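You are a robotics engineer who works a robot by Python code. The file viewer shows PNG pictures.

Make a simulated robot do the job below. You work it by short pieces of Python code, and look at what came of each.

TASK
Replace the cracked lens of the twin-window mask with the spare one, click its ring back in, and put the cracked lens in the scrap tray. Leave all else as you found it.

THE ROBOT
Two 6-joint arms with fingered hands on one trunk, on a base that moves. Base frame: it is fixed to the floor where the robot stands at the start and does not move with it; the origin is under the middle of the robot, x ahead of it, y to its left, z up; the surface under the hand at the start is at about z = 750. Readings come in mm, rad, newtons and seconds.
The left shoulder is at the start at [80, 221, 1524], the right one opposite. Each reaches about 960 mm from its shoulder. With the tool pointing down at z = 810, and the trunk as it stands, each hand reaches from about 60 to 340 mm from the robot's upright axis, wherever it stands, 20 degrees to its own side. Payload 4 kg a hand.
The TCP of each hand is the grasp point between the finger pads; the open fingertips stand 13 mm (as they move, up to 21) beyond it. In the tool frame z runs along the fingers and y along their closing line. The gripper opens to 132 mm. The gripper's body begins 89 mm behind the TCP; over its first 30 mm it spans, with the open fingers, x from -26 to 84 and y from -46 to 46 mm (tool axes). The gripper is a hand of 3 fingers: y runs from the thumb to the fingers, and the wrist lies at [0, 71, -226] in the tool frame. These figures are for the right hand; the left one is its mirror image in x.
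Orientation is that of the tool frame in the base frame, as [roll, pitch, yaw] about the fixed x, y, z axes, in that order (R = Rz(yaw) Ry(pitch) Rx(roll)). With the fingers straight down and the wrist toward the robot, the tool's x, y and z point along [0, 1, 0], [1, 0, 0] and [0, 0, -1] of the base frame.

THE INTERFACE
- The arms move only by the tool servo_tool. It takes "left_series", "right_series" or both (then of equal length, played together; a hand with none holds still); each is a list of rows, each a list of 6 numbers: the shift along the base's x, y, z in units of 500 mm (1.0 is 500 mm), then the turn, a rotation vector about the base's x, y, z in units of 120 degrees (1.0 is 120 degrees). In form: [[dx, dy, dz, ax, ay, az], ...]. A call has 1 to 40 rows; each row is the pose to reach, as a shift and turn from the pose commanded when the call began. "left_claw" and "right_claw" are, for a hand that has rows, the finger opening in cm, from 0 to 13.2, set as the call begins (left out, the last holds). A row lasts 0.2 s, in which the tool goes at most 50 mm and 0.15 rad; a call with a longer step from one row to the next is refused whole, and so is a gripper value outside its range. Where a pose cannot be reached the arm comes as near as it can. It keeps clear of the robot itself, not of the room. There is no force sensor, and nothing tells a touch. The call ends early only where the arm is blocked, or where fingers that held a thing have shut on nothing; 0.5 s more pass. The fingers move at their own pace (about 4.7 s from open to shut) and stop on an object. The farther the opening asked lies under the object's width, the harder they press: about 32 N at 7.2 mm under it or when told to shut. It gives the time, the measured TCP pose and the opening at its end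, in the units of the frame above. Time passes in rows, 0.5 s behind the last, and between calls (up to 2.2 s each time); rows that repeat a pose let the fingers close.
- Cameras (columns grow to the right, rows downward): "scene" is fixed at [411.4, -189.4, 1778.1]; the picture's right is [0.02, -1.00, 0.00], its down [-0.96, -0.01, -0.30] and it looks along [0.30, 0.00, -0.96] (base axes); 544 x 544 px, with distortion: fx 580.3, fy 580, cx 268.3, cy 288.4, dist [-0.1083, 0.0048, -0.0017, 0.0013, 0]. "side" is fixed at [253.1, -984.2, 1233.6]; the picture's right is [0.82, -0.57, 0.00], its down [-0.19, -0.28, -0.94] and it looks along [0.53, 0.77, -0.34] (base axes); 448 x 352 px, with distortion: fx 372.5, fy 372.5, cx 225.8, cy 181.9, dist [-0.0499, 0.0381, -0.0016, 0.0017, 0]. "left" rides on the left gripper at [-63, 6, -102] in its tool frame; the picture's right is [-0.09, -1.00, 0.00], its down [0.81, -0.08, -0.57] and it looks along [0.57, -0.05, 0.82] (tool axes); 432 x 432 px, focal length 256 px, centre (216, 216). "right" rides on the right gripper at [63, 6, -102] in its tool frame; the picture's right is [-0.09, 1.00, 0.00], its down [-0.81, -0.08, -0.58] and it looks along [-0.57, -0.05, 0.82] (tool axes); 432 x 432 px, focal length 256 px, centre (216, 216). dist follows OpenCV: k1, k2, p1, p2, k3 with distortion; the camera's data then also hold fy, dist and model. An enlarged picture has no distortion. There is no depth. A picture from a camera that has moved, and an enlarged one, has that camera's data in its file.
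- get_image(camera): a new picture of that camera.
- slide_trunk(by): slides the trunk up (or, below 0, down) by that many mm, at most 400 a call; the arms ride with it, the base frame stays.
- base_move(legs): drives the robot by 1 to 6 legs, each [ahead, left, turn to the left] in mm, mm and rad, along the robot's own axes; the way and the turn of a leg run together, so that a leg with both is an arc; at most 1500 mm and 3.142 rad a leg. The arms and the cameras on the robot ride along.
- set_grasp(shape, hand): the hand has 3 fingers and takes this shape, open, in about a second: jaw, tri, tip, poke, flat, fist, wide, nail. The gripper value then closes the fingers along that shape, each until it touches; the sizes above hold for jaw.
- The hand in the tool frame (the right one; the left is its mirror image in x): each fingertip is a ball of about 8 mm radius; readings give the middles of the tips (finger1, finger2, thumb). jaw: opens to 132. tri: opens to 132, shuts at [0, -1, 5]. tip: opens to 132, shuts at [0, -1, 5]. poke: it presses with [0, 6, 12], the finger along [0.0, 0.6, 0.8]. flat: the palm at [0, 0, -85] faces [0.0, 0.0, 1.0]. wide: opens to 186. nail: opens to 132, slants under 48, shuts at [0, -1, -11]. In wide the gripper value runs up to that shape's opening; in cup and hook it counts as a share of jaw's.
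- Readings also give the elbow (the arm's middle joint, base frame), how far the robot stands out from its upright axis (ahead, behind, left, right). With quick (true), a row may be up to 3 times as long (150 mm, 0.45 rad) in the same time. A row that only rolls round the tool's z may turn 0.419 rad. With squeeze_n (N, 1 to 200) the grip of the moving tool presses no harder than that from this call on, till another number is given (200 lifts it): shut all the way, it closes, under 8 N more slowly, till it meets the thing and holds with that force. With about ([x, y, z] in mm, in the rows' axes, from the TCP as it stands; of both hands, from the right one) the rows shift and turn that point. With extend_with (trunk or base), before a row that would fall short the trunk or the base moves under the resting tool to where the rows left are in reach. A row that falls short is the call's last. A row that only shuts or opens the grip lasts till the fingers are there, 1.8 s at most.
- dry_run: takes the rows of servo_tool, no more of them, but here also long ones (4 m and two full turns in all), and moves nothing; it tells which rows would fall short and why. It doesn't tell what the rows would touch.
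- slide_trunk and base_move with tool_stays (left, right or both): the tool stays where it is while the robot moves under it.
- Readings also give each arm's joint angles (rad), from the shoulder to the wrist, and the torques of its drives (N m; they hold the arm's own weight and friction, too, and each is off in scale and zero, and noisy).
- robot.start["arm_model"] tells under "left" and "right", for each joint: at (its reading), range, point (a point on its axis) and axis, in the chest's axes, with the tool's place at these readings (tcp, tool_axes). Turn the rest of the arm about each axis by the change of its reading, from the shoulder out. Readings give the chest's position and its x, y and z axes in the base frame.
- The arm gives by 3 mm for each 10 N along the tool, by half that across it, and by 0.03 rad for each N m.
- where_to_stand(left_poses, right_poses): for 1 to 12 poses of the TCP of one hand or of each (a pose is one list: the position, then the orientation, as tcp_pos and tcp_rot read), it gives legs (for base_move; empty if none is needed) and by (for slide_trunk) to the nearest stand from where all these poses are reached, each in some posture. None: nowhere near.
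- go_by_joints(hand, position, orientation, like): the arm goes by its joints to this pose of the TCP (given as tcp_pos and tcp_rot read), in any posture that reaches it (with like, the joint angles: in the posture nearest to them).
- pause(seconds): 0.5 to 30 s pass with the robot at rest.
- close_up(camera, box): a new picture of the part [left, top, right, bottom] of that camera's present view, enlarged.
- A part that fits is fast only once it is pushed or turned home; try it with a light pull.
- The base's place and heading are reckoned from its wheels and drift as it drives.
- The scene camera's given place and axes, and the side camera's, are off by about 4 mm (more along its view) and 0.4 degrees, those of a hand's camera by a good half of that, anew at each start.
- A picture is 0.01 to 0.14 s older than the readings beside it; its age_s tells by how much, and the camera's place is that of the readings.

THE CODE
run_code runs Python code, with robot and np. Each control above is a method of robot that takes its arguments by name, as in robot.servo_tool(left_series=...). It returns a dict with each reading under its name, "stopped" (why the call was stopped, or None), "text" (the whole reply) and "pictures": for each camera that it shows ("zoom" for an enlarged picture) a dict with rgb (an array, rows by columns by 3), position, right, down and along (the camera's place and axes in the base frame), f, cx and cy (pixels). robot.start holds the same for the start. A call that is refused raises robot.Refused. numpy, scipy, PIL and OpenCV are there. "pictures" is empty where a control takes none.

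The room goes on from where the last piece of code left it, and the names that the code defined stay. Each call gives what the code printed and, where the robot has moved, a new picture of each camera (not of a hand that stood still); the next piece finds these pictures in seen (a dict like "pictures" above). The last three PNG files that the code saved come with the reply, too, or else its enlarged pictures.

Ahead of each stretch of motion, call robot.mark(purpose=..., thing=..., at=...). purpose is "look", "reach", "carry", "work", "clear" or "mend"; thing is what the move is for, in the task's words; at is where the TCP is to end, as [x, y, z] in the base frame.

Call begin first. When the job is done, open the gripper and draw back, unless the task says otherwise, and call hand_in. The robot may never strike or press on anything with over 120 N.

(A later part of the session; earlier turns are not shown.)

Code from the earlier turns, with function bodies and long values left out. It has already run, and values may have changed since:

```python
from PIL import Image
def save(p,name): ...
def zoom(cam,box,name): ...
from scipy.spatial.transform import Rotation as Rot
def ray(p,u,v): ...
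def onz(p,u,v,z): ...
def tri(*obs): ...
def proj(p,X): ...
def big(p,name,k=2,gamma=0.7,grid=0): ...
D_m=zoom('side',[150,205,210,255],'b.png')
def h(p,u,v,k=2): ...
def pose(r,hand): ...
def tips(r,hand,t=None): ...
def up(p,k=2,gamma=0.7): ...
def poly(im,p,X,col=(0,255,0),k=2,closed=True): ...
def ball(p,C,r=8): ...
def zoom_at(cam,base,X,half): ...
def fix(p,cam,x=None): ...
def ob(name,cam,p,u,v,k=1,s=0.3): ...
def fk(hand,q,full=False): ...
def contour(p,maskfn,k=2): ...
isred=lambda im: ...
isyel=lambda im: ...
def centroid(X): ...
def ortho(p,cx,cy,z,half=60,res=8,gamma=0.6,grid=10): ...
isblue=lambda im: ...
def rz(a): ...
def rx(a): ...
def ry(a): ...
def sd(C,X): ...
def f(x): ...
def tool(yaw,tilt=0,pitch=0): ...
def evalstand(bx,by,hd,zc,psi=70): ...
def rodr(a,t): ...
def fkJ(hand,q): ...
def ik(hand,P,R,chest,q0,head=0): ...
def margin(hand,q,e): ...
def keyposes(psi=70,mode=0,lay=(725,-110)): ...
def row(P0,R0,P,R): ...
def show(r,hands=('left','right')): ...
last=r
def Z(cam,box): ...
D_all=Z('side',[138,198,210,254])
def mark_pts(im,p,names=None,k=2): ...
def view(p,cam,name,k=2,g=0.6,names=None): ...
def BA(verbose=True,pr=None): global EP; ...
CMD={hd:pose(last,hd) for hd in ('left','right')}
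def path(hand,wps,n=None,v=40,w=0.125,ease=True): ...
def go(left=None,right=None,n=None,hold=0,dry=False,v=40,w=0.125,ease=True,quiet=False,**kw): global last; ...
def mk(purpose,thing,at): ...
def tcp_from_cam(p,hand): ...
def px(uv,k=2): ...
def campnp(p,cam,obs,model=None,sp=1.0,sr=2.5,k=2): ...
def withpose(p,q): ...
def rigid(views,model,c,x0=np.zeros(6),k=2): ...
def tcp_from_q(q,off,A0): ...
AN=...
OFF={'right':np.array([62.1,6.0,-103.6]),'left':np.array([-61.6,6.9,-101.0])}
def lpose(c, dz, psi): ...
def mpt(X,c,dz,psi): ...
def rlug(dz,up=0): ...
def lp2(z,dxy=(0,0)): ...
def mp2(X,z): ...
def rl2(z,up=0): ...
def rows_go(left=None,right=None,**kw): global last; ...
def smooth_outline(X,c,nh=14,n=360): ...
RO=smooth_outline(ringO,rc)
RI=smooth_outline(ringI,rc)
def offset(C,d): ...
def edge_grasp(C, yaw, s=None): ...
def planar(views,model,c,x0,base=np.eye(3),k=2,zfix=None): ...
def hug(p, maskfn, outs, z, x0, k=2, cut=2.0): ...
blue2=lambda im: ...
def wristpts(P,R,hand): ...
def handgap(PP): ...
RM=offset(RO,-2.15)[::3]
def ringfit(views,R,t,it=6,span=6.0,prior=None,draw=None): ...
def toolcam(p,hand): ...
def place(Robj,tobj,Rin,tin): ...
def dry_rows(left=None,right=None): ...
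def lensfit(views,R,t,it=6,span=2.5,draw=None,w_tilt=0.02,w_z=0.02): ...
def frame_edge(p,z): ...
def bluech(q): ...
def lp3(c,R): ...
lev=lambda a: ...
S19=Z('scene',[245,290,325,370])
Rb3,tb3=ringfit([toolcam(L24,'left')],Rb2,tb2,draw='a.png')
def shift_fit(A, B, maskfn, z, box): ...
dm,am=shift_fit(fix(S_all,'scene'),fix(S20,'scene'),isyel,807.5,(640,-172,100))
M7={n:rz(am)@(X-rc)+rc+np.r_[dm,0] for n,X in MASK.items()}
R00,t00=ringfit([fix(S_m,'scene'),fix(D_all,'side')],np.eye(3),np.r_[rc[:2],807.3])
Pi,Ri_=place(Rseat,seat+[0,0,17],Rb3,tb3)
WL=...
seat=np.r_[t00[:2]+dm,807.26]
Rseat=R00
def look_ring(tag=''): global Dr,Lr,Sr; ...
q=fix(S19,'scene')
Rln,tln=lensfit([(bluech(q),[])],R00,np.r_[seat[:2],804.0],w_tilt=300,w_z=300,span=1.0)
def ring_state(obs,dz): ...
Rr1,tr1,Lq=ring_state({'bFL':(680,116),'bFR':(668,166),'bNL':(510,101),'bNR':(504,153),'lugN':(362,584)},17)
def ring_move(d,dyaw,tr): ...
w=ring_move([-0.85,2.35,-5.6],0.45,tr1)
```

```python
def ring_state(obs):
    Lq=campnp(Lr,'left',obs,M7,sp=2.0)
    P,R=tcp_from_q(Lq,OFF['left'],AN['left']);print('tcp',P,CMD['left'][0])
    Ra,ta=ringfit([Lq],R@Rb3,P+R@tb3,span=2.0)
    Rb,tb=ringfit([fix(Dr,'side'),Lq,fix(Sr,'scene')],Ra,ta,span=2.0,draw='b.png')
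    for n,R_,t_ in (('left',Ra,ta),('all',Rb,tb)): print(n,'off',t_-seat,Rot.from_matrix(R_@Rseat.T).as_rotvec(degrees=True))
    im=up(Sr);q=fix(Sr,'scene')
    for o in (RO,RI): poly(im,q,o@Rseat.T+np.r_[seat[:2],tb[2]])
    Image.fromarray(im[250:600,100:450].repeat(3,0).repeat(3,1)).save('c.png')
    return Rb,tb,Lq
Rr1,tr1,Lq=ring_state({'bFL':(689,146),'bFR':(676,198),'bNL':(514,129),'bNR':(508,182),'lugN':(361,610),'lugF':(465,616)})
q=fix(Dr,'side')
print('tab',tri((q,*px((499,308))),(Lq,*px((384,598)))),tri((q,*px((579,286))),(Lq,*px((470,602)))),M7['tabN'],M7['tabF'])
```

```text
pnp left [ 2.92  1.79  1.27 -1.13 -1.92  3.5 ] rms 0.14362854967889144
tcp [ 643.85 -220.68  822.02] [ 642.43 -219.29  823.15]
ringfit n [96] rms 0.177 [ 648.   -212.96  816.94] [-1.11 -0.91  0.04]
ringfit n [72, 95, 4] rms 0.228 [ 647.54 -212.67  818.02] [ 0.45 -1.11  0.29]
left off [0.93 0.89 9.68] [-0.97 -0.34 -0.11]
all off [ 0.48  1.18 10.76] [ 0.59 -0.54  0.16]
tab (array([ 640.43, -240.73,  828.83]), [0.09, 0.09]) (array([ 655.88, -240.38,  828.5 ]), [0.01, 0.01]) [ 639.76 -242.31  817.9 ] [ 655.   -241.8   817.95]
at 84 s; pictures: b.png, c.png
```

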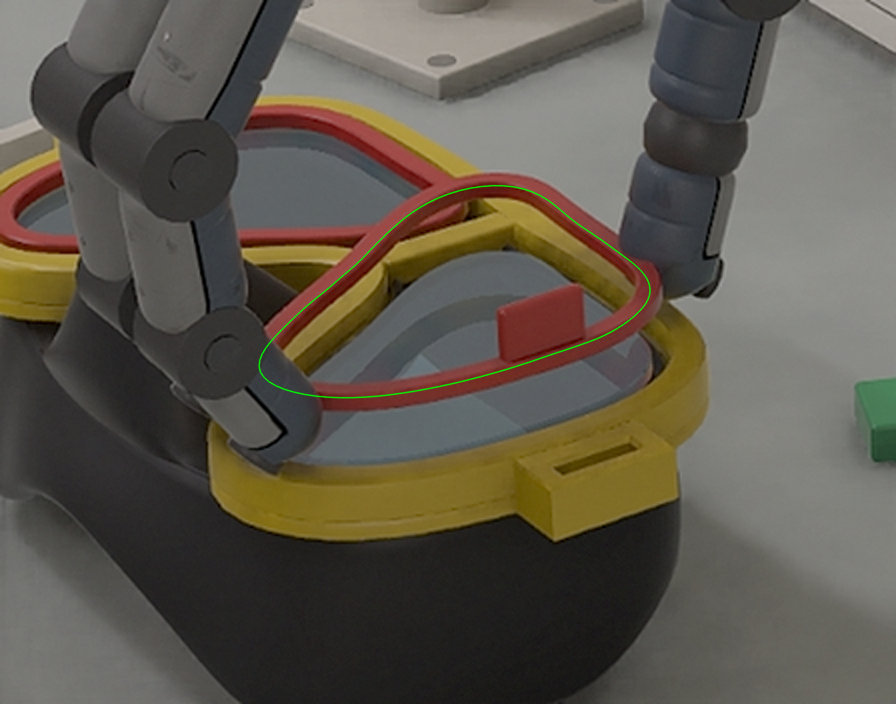

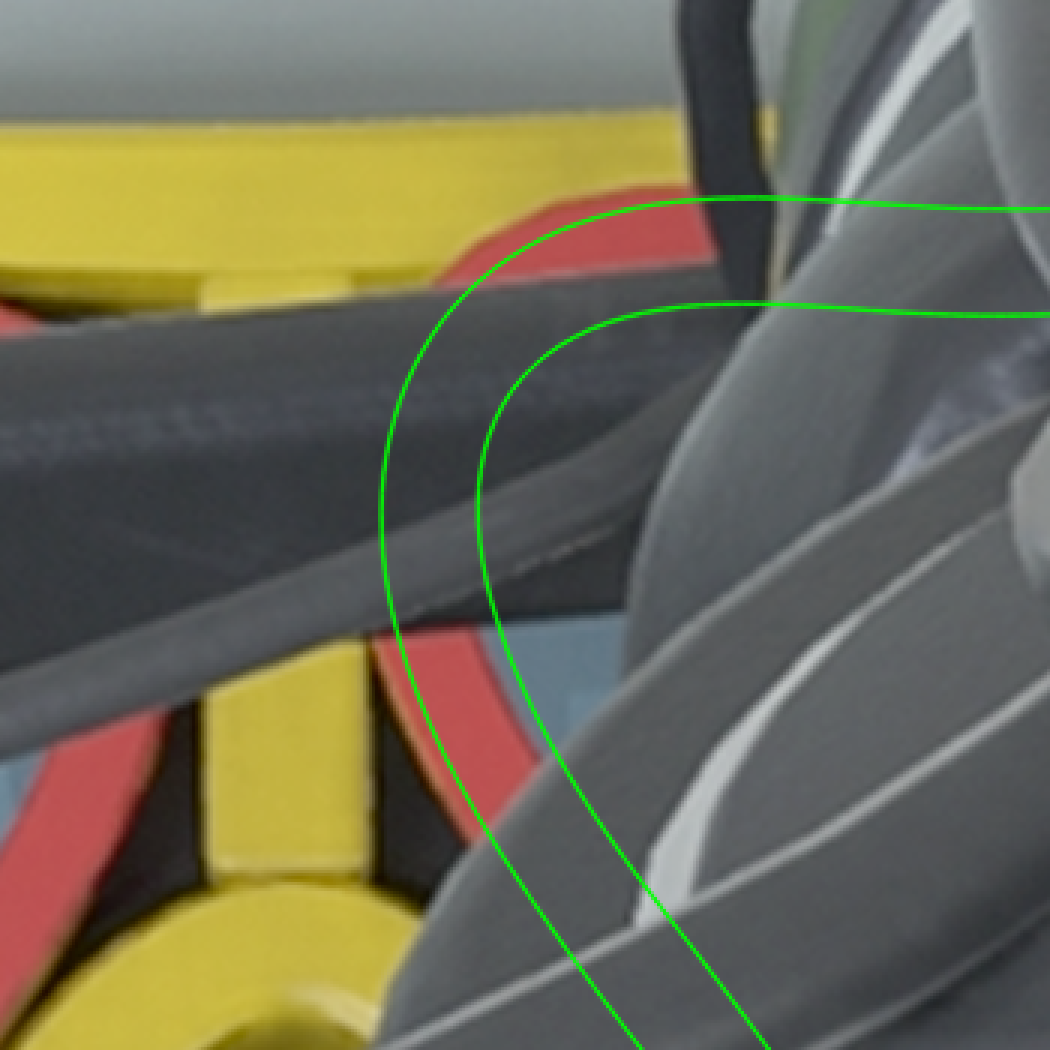

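```python
import inspect
print(CMD)
look_ring()
```

```text
{'left': (array([ 642.43, -219.29,  823.15]), array([[ 0.03, -1.  ,  0.02],
       [-1.  , -0.03,  0.  ],
       [-0.  , -0.02, -1.  ]])), 'right': (array([ 745., -430.,  840.]), array([[ 0.71, -0.71,  0.  ],
       [-0.71, -0.71, -0.  ],
       [ 0.  ,  0.  , -1.  ]]))}
at 84 s; pictures: a.png, b.png, c.png
```

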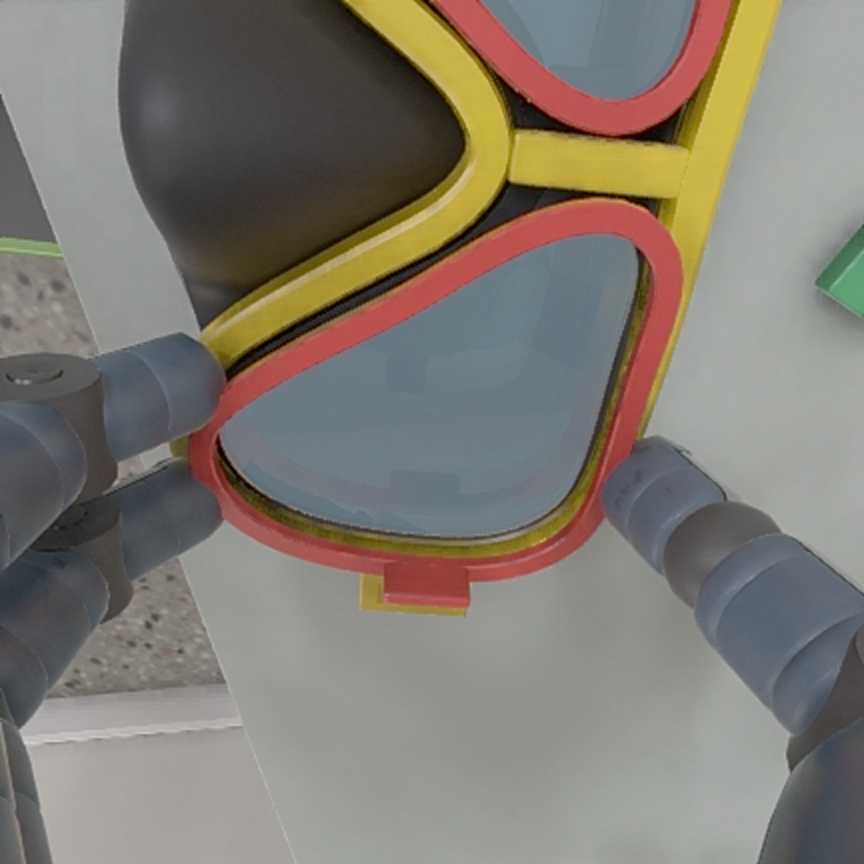

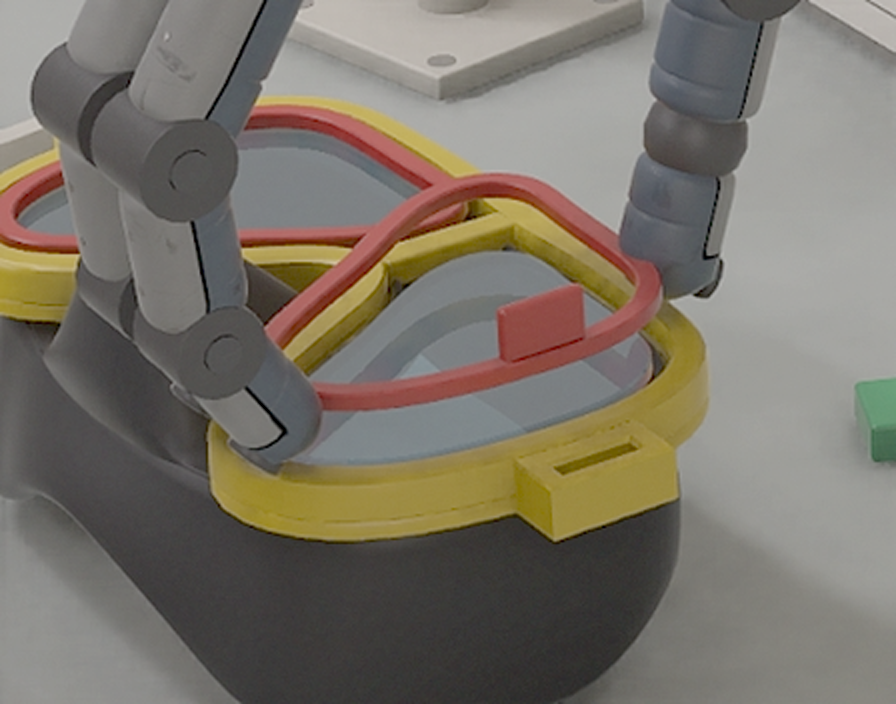

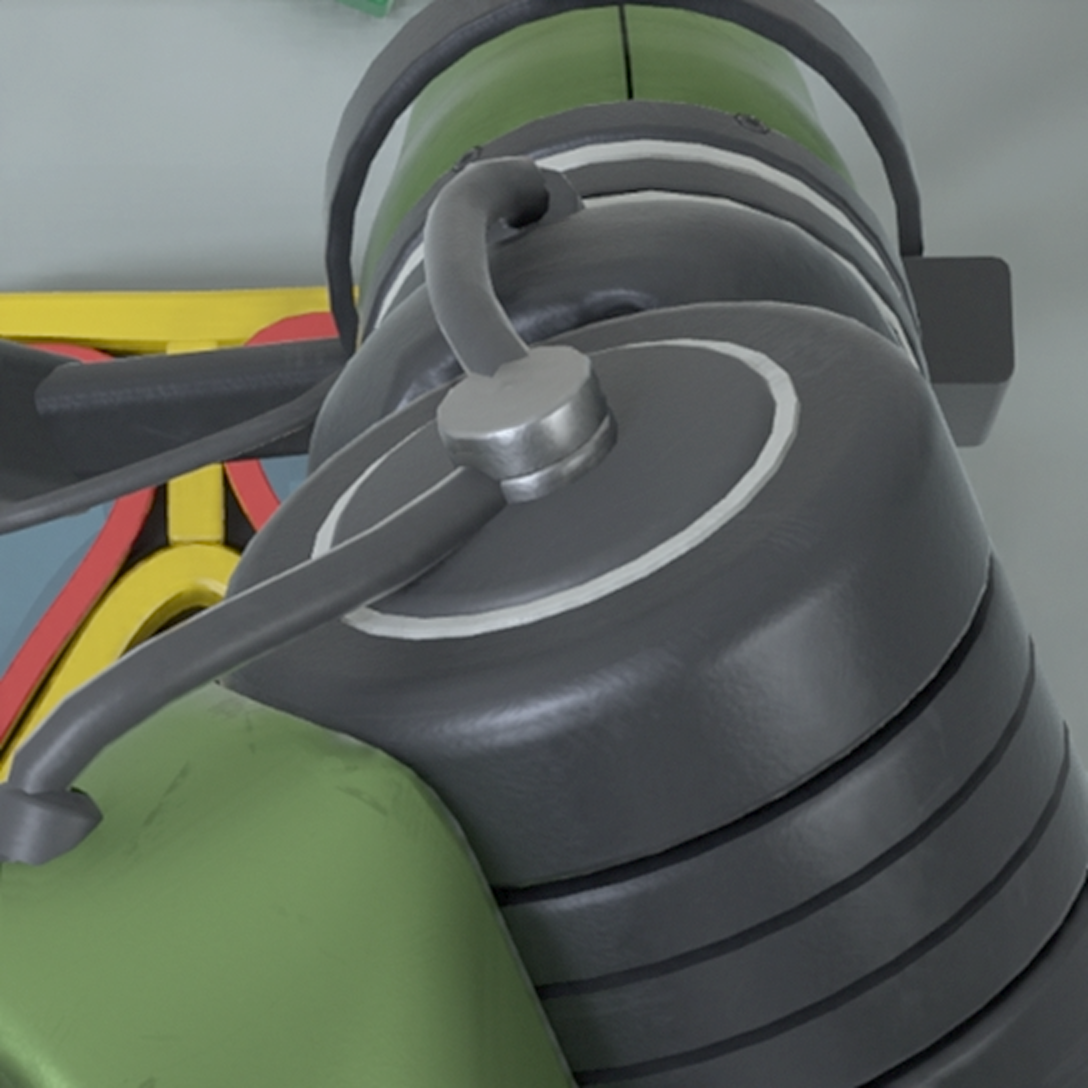

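```python
w=ring_move([-0.4,-0.9,-0.3],0,tr1)
mk('carry','ring of the mask',w[0])
go([w],n=2)
Lr_prev=Lr
look_ring()
print(M7)
```

```text
stopped: None t 84.7 chest [231.9, -117.9, 1525.5] base [230.4, -112.3, 0.008]
left [640.5, -219.9, 822.4] [-3.124, 0.011, -1.547] w 65.1 tips [[-11.9, 39.6, 4.7], [11.8, 41.4, 4.9], [-0.5, -42.3, 3.9]] 
   q [-0.913, 0.143, 0.0, 1.206, -0.686, -0.998, -1.936] tau [-2.43, 11.12, 0.9, 6.5, -0.8, 0.24, 0.11]
left meas-cmd [-1.53  0.29 -0.45] [ 0.38 -0.08 -0.41]
{'brF': array([ 678.46, -170.57,  808.07]), 'brN': array([ 652.76, -171.37,  806.99]), 'crack': array([ 651.84, -217.21,  805.51]), 'lugF': array([ 660.19, -263.09,  806.73]), 'lugN': array([ 636.37, -263.81,  806.18]), 'lugNb': array([ 636.49, -264.11,  796.99]), 'tabF': array([ 655.  , -241.8 ,  817.95]), 'tabN': array([ 639.76, -242.31,  817.9 ]), 'c1': array([ 671.2 , -211.38,  805.75]), 'c2': array([ 671.07, -223.66,  805.68]), 'c3': array([ 662.58, -234.49,  805.62]), 'c4': array([ 651.39, -237.5 ,  805.48]), 'c5': array([ 637.19, -231.29,  805.34]), 'c6': array([ 631.48, -217.69,  805.24]), 'c7': array([ 634.27, -207.09,  805.31]), 'c8': array([ 647.69, -197.42,  805.36]), 'c9': array([ 662.11, -199.8 ,  805.64]), 'ltF': array([ 651.08, -101.58,  818.  ]), 'ltN': array([ 636.27, -100.68,  817.7 ]), 'rc': array([ 647.2 , -213.86,  805.45]), 'llF': array([654.22, -79.29, 806.7 ]), 'llN': array([630.84, -80.02, 806.2 ]), 'bFL': array([ 678.76, -167.17,  807.9 ]), 'bFR': array([ 678.96, -173.98,  807.9 ]), 'bNL': array([ 652.92, -167.94,  807.3 ]), 'bNR': array([ 653.12, -174.82,  807.3 ])}
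at 85 s; pictures: scene, side, a.png, b.png, c.png
```

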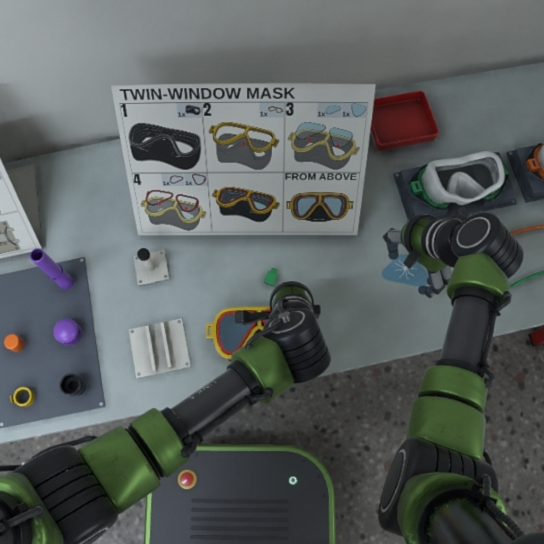

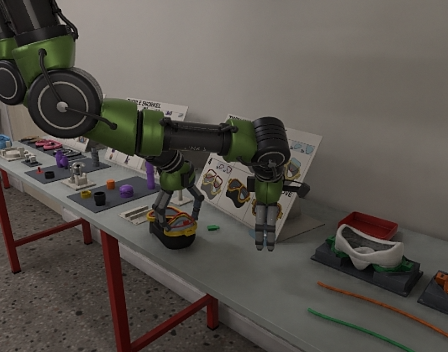

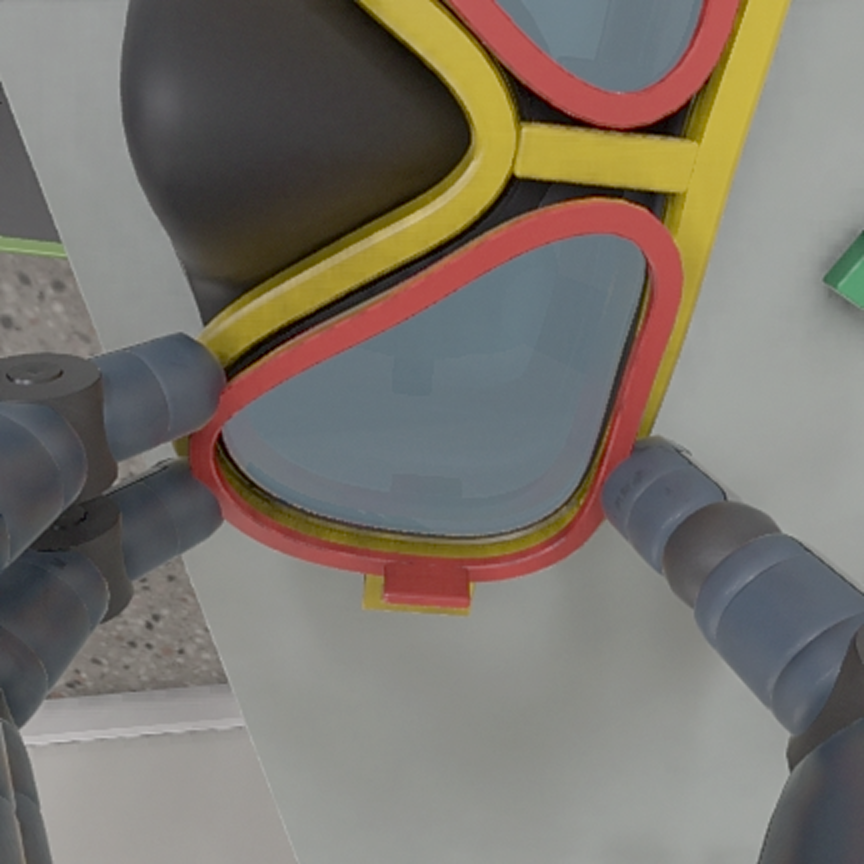

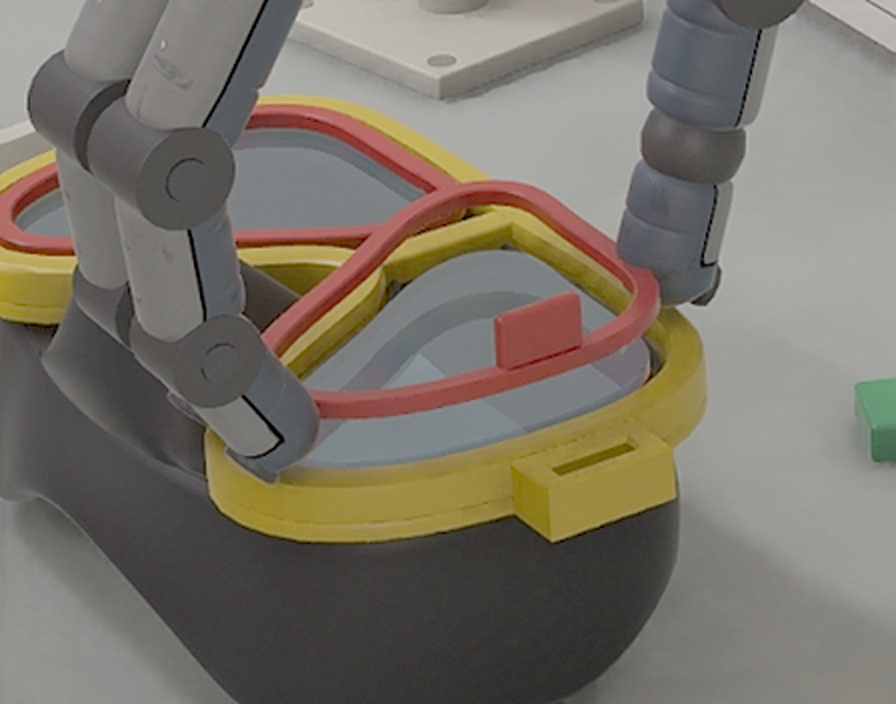

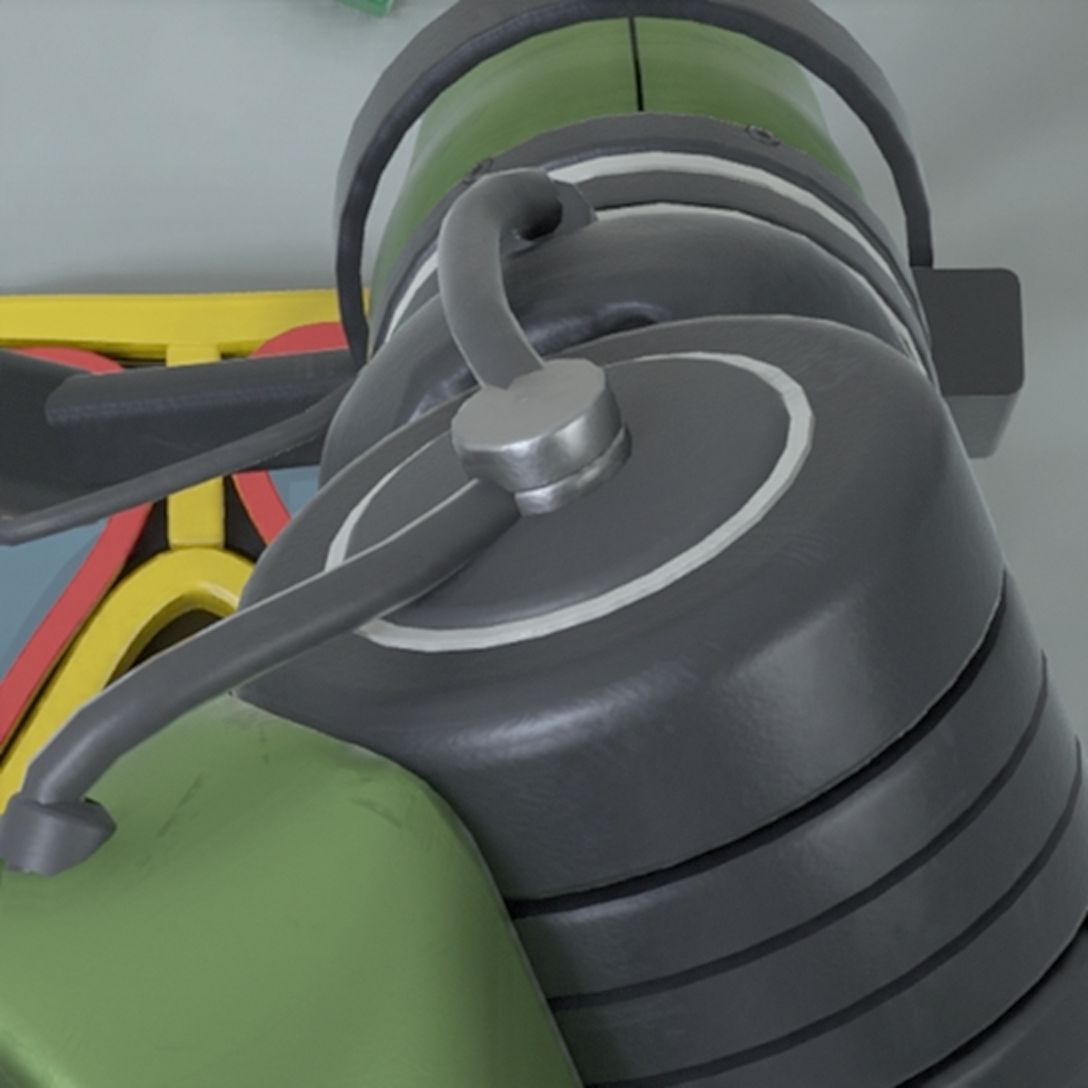

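```python
obs0={'bFL':(688,147),'bFR':(678,198),'bNL':(516,129),'bNR':(508,182),'lugN':(359,609),'lugF':(465,614)}
obs1={'bFL':(698,141),'bFR':(688,192),'bNL':(523,123),'bNR':(515,177),'lugN':(362,609),'lugF':(470,613)}
Rb,tb,Lq=ring_state(obs1)
```

```text
pnp left [ 3.01  0.76  0.26 -3.12 -0.02  1.4 ] rms 0.253838620940297
tcp [ 643.06 -221.71  821.41] [ 642.03 -220.19  822.85]
ringfit n [94] rms 0.144 [ 647.44 -213.96  816.08] [-2.03  0.16 -0.39]
ringfit n [77, 94, 6] rms 0.27 [ 646.67 -213.79  817.34] [ 0.51 -0.9   0.44]
left off [ 0.38 -0.11  8.82] [-1.88  0.73 -0.54]
all off [-0.39  0.06 10.08] [ 0.65 -0.33  0.31]
at 85 s; pictures: b.png, c.png
```

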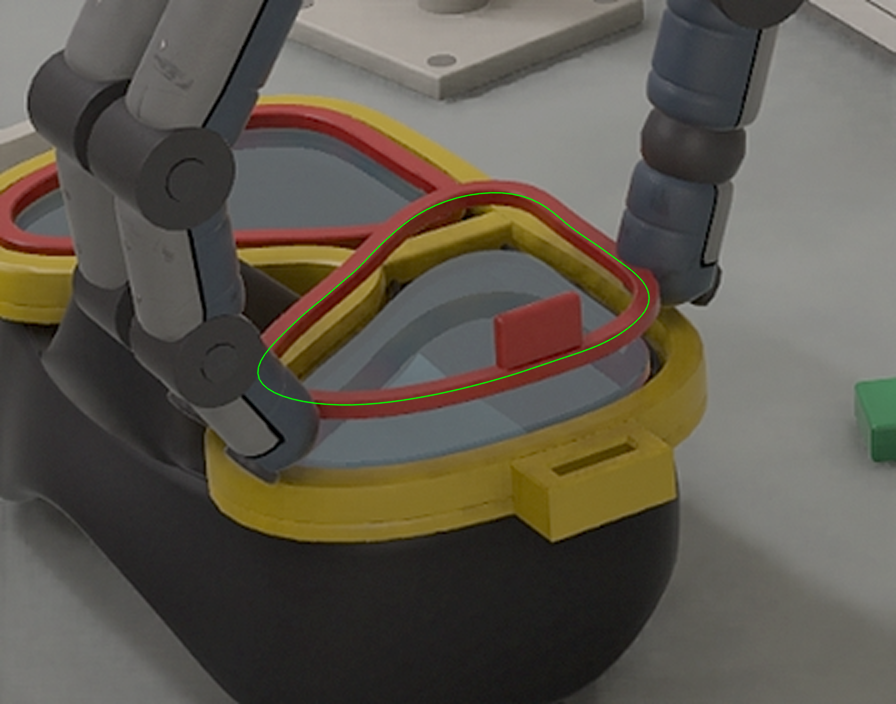

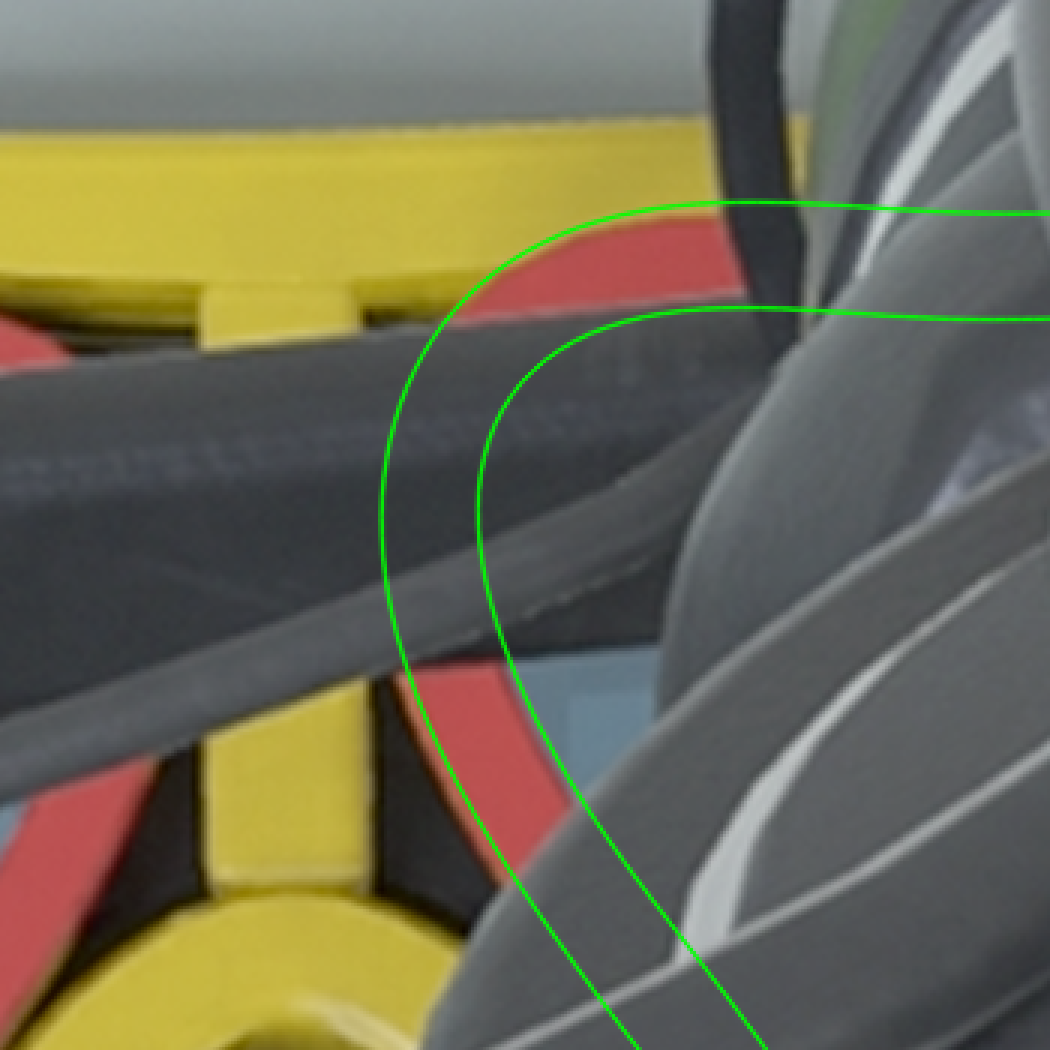

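```python
mk('carry','ring of the mask',CMD['left'][0])
rows_go([CMD['left']],left_claw=7.5)
look_ring()
```

```text
stopped: None t 85.7 chest [231.9, -117.9, 1525.5] base [230.4, -112.3, 0.008]
left [640.3, -219.8, 822.2] [-3.124, 0.011, -1.547] w 74.1 tips [[-12.0, 45.1, 5.2], [12.1, 45.2, 5.1], [0.2, -46.5, 3.8]] 
   q [-0.913, 0.143, 0.0, 1.206, -0.686, -0.997, -1.934] tau [-1.58, 12.01, 0.57, 7.14, -0.7, 0.12, 0.03]
left meas-cmd [-1.73  0.39 -0.65] [ 0.38 -0.08 -0.41]
at 86 s; pictures: scene, left, side, a.png, b.png, c.png
```

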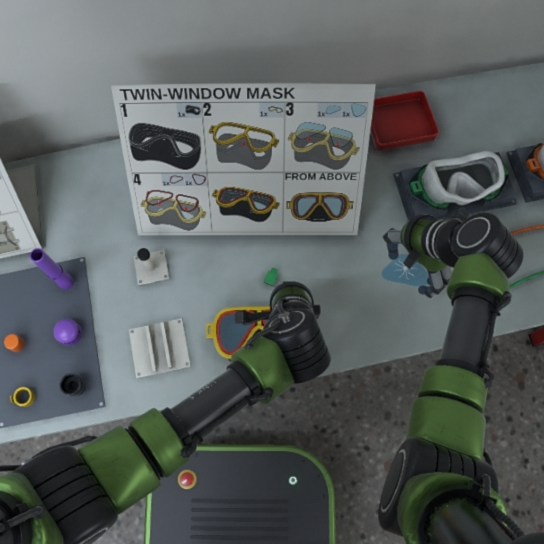

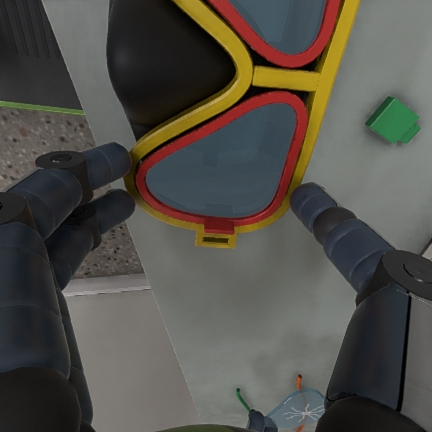

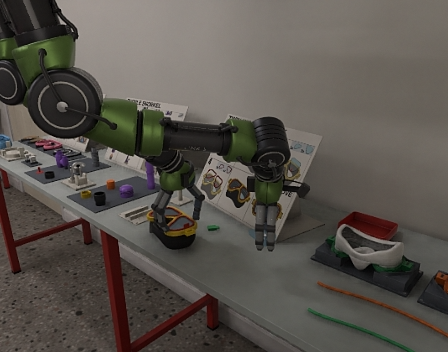

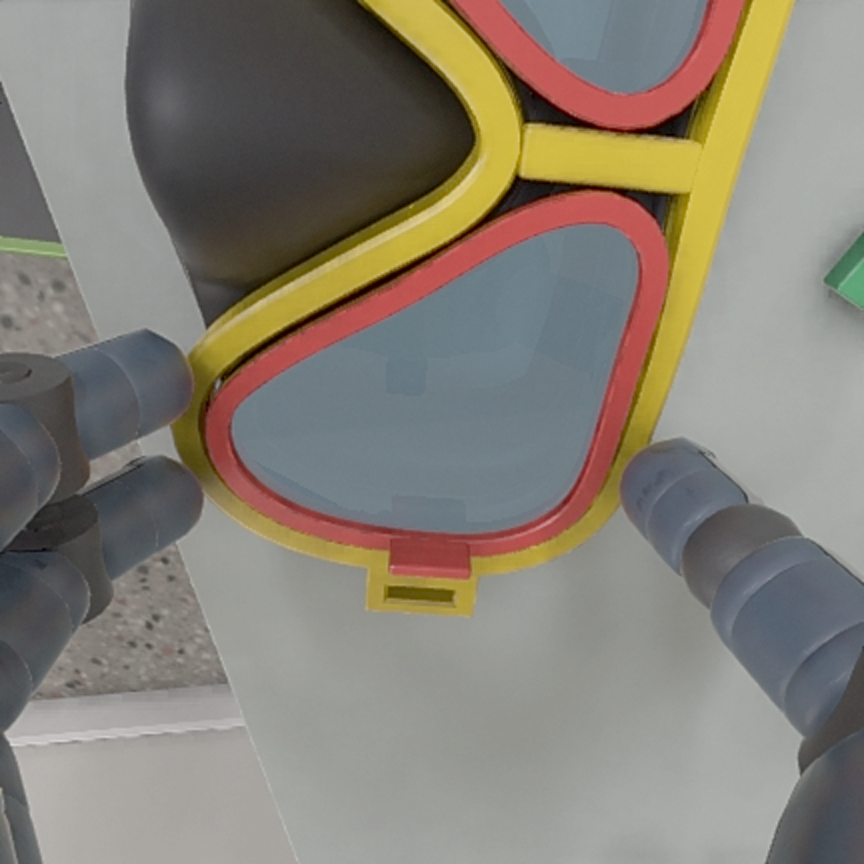

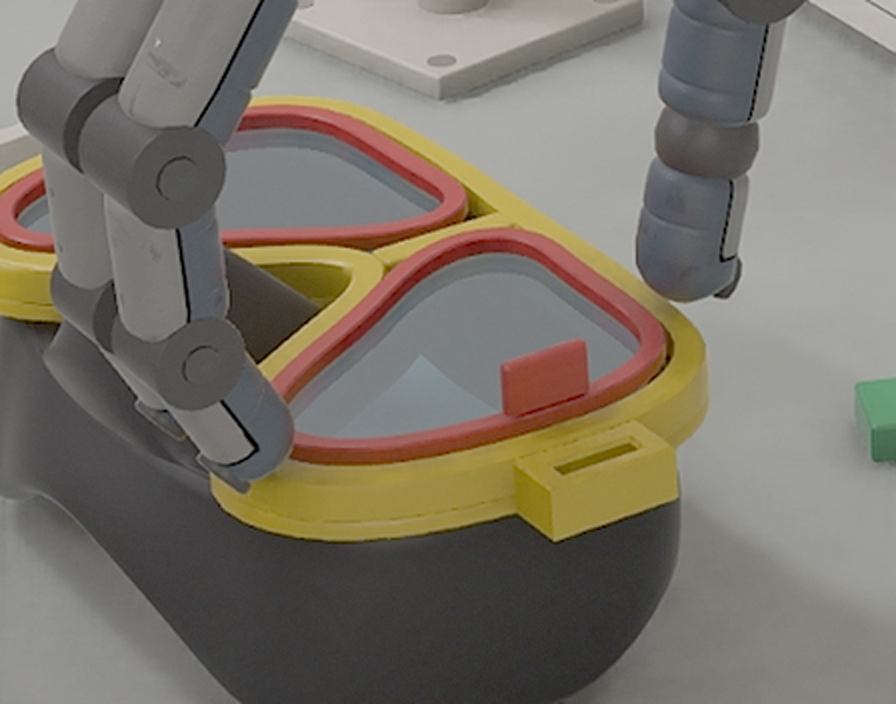

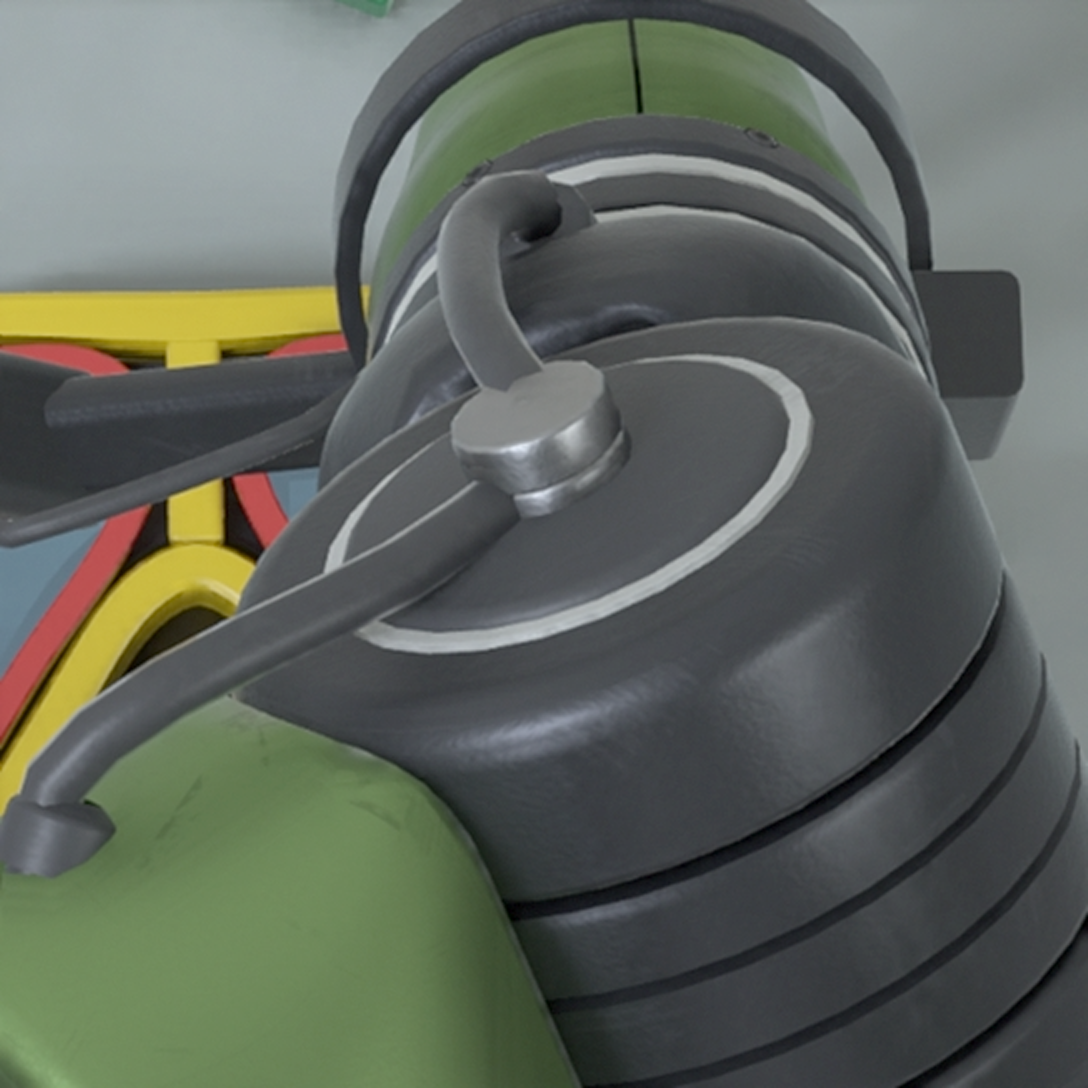

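```python
obs2={'bFL':(702,142),'bFR':(692,193),'bNL':(527,124),'bNR':(519,178),'lugN':(366,610),'lugF':(473,615)}
Lq=campnp(Lr,'left',obs2,M7,sp=2.0)
Pt,Rt=tcp_from_q(Lq,OFF['left'],AN['left']);print(Pt,Rt)
Rb,tb=ringfit([fix(Dr,'side'),Lq,fix(Sr,'scene')],Rseat,seat+[0,0,1.5],span=2.0)
print(tb-seat,Rot.from_matrix(Rb@Rseat.T).as_rotvec(degrees=True))
D_drop=Z('side',[138,198,210,254]);Dr_drop=Dr;Lr_drop=Lr
print(D_all['rgb'].shape,D_m['rgb'].shape,D_drop['rgb'].shape,D_all['f'],D_m['f'],D_drop['f'])
Image.fromarray(np.vstack([up(D_all,2,0.5)[60:560],up(D_drop,2,0.5)[60:560]])).save('a.png')
Image.fromarray(ortho(Lq,645,-210,810,half=55,res=9)).save('b.png')
Dn=Z('side',[155,215,200,240]);big(Dn,'c.png',2,0.5)
```

```text
pnp left [ 2.58  0.81  0.25 -2.22 -1.3   2.62] rms 0.20834332114816884
[ 642.39 -221.63  821.18] [[ 0.03 -1.    0.02]
 [-1.   -0.03  0.01]
 [-0.01 -0.02 -1.  ]]
ringfit n [88, 95, 3] rms 0.14 [ 647.02 -214.05  808.29] [-0.13 -0.96  0.37]
[-0.05 -0.19  1.03] [ 0.01 -0.39  0.23]
(352, 448, 3) (352, 448, 3) (352, 448, 3) 2299.4 2604.2 2299.4
at 86 s; pictures: a.png, b.png, c.png
```

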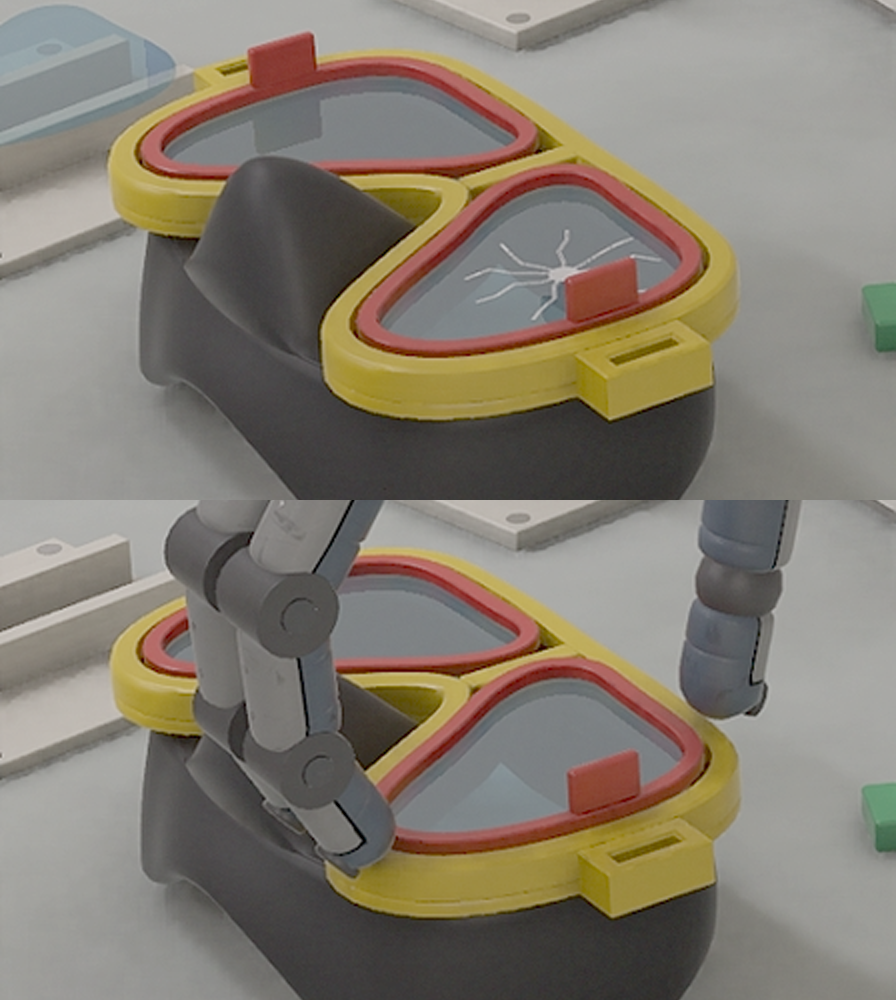

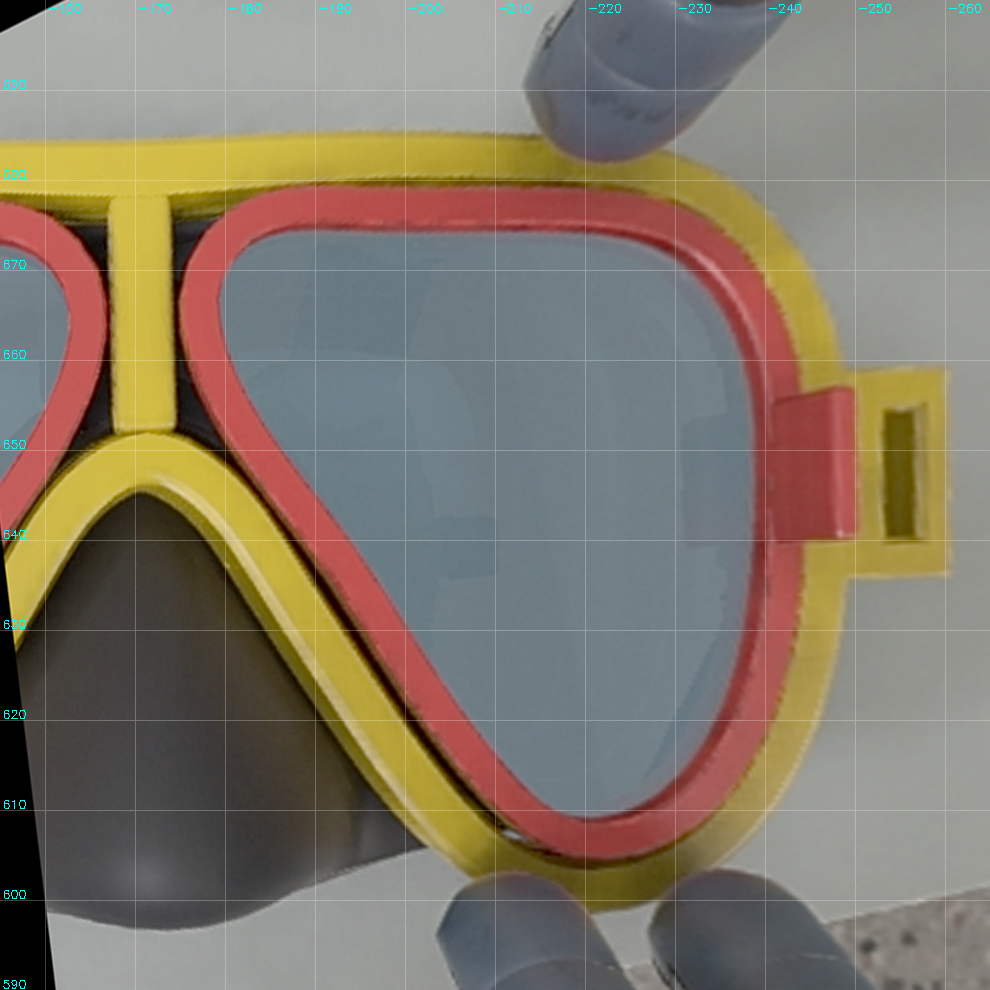

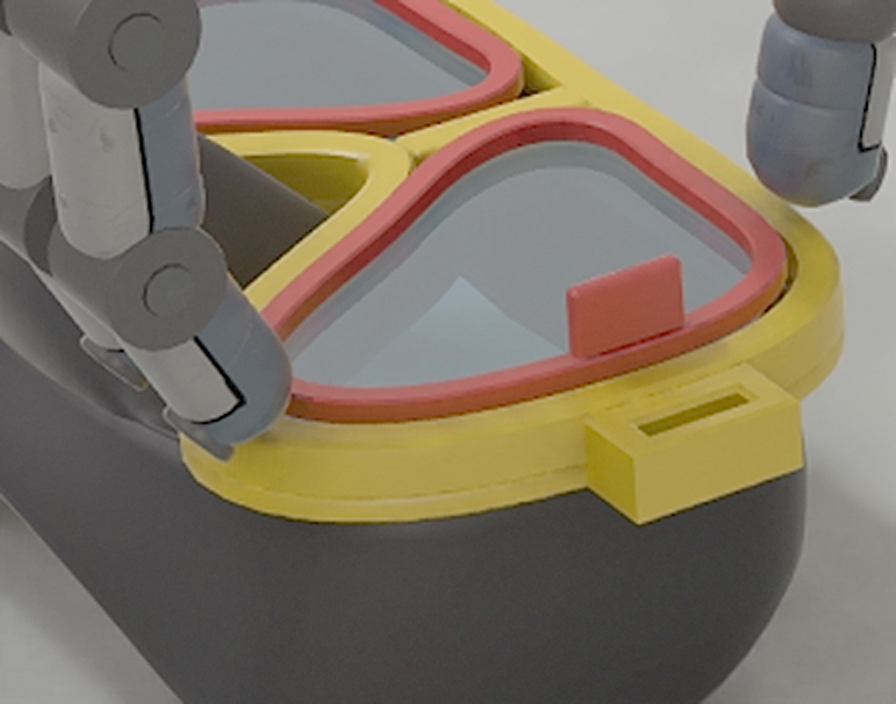

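```python
offL=np.array([0.7,-1.5,-1.5])
Rp=tool(-163,0,-2.5)
nail_t=np.array([0,-35.4,12.5]);nail_f=np.array([0,30.1,15.5])
Pc=np.array([676.9,-205,810.4])-Rp@nail_t
print('contact tcp',Pc,'finger nails',Pc+Rp@(nail_f+[12,0,0]),Pc+Rp@(nail_f-[12,0,0]))
P0,R0=CMD['left']
w1=(P0+[-0.5,0,9],R0);w2=(Pc+[0,0,5]-offL,Rp)
go([w1,w2],n=8,dry=True)
```

```text
contact tcp [ 643.6  -215.18  824.43] finger nails [ 617.7  -235.65  810.26] [ 610.69 -212.69  810.26]
left 8 margins [0.76 0.77 0.76 0.75 0.74 0.73 0.73 0.72] q [-0.89  0.19  0.    1.17 -0.65 -1.17 -1.76]
every row is in reach
left fingertips at the last pose, as now bent (base frame): [[596.0, -215.0, 828.0], [603.0, -238.0, 827.0], [686.0, -201.0, 824.0]]
at 86 s; pictures: scene, side
```

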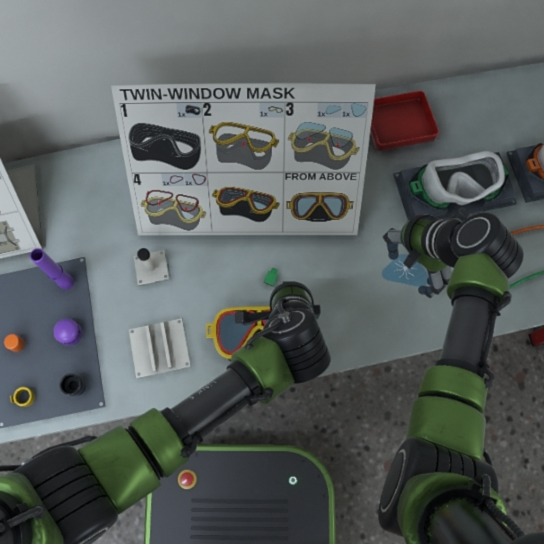

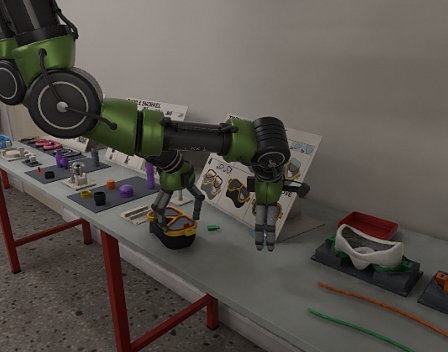

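```python
mk('reach','ring of the mask',w2[0])
go([w1],n=2)
go([w2],n=6,left_claw=4.0,squeeze_n=200)
look_ring();Dn=Z('side',[155,212,200,242]);big(Dn,'c.png',2,0.5)
show(last,['right'])
```

```text
stopped: None t 86.7 chest [231.8, -117.9, 1525.5] base [230.4, -112.3, 0.008]
left [641.6, -220.8, 831.5] [-3.124, 0.011, -1.547] w 74.2 tips [[-12.0, 45.1, 5.2], [12.1, 45.2, 5.1], [0.2, -46.5, 3.8]] 
   q [-0.913, 0.134, 0.0, 1.248, -0.672, -1.023, -1.958] tau [-1.19, 10.99, 1.0, 7.03, -0.72, 0.16, -0.04]
left meas-cmd [ 0.07 -0.61 -0.35] [ 0.38 -0.08 -0.41]
stopped: None t 88.3 chest [232.1, -118.1, 1525.4] base [230.4, -112.3, 0.008]
left [642.9, -214.2, 830.1] [3.098, 0.003, -1.281] w 40.0 tips [[-12.2, 27.0, 4.3], [11.8, 28.2, 5.7], [-0.3, -28.4, 4.6]] 
   q [-0.892, 0.183, 0.0, 1.196, -0.656, -1.182, -1.77] tau [-2.14, 12.23, 0.62, 6.84, -0.77, -0.11, 0.08]
left meas-cmd [-0.   -0.52 -0.83] [ 0.17  0.05 -0.4 ]
stopped: None t 88.3 chest [232.1, -118.1, 1525.4] base [230.4, -112.3, 0.008]
right [745.1, -430.4, 840.2] [3.134, -0.001, -0.784] w 61.2 tips [[12.2, 40.1, 5.3], [-12.9, 39.9, 5.8], [0.2, -38.9, 4.3]] 
   q [0.36, 0.103, 0.0, 1.318, 0.677, -1.178, 1.81] tau [-0.92, 9.95, 0.46, 7.74, 0.5, 0.18, 0.11]
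at 88 s; pictures: scene, left, side, a.png, b.png, c.png
```

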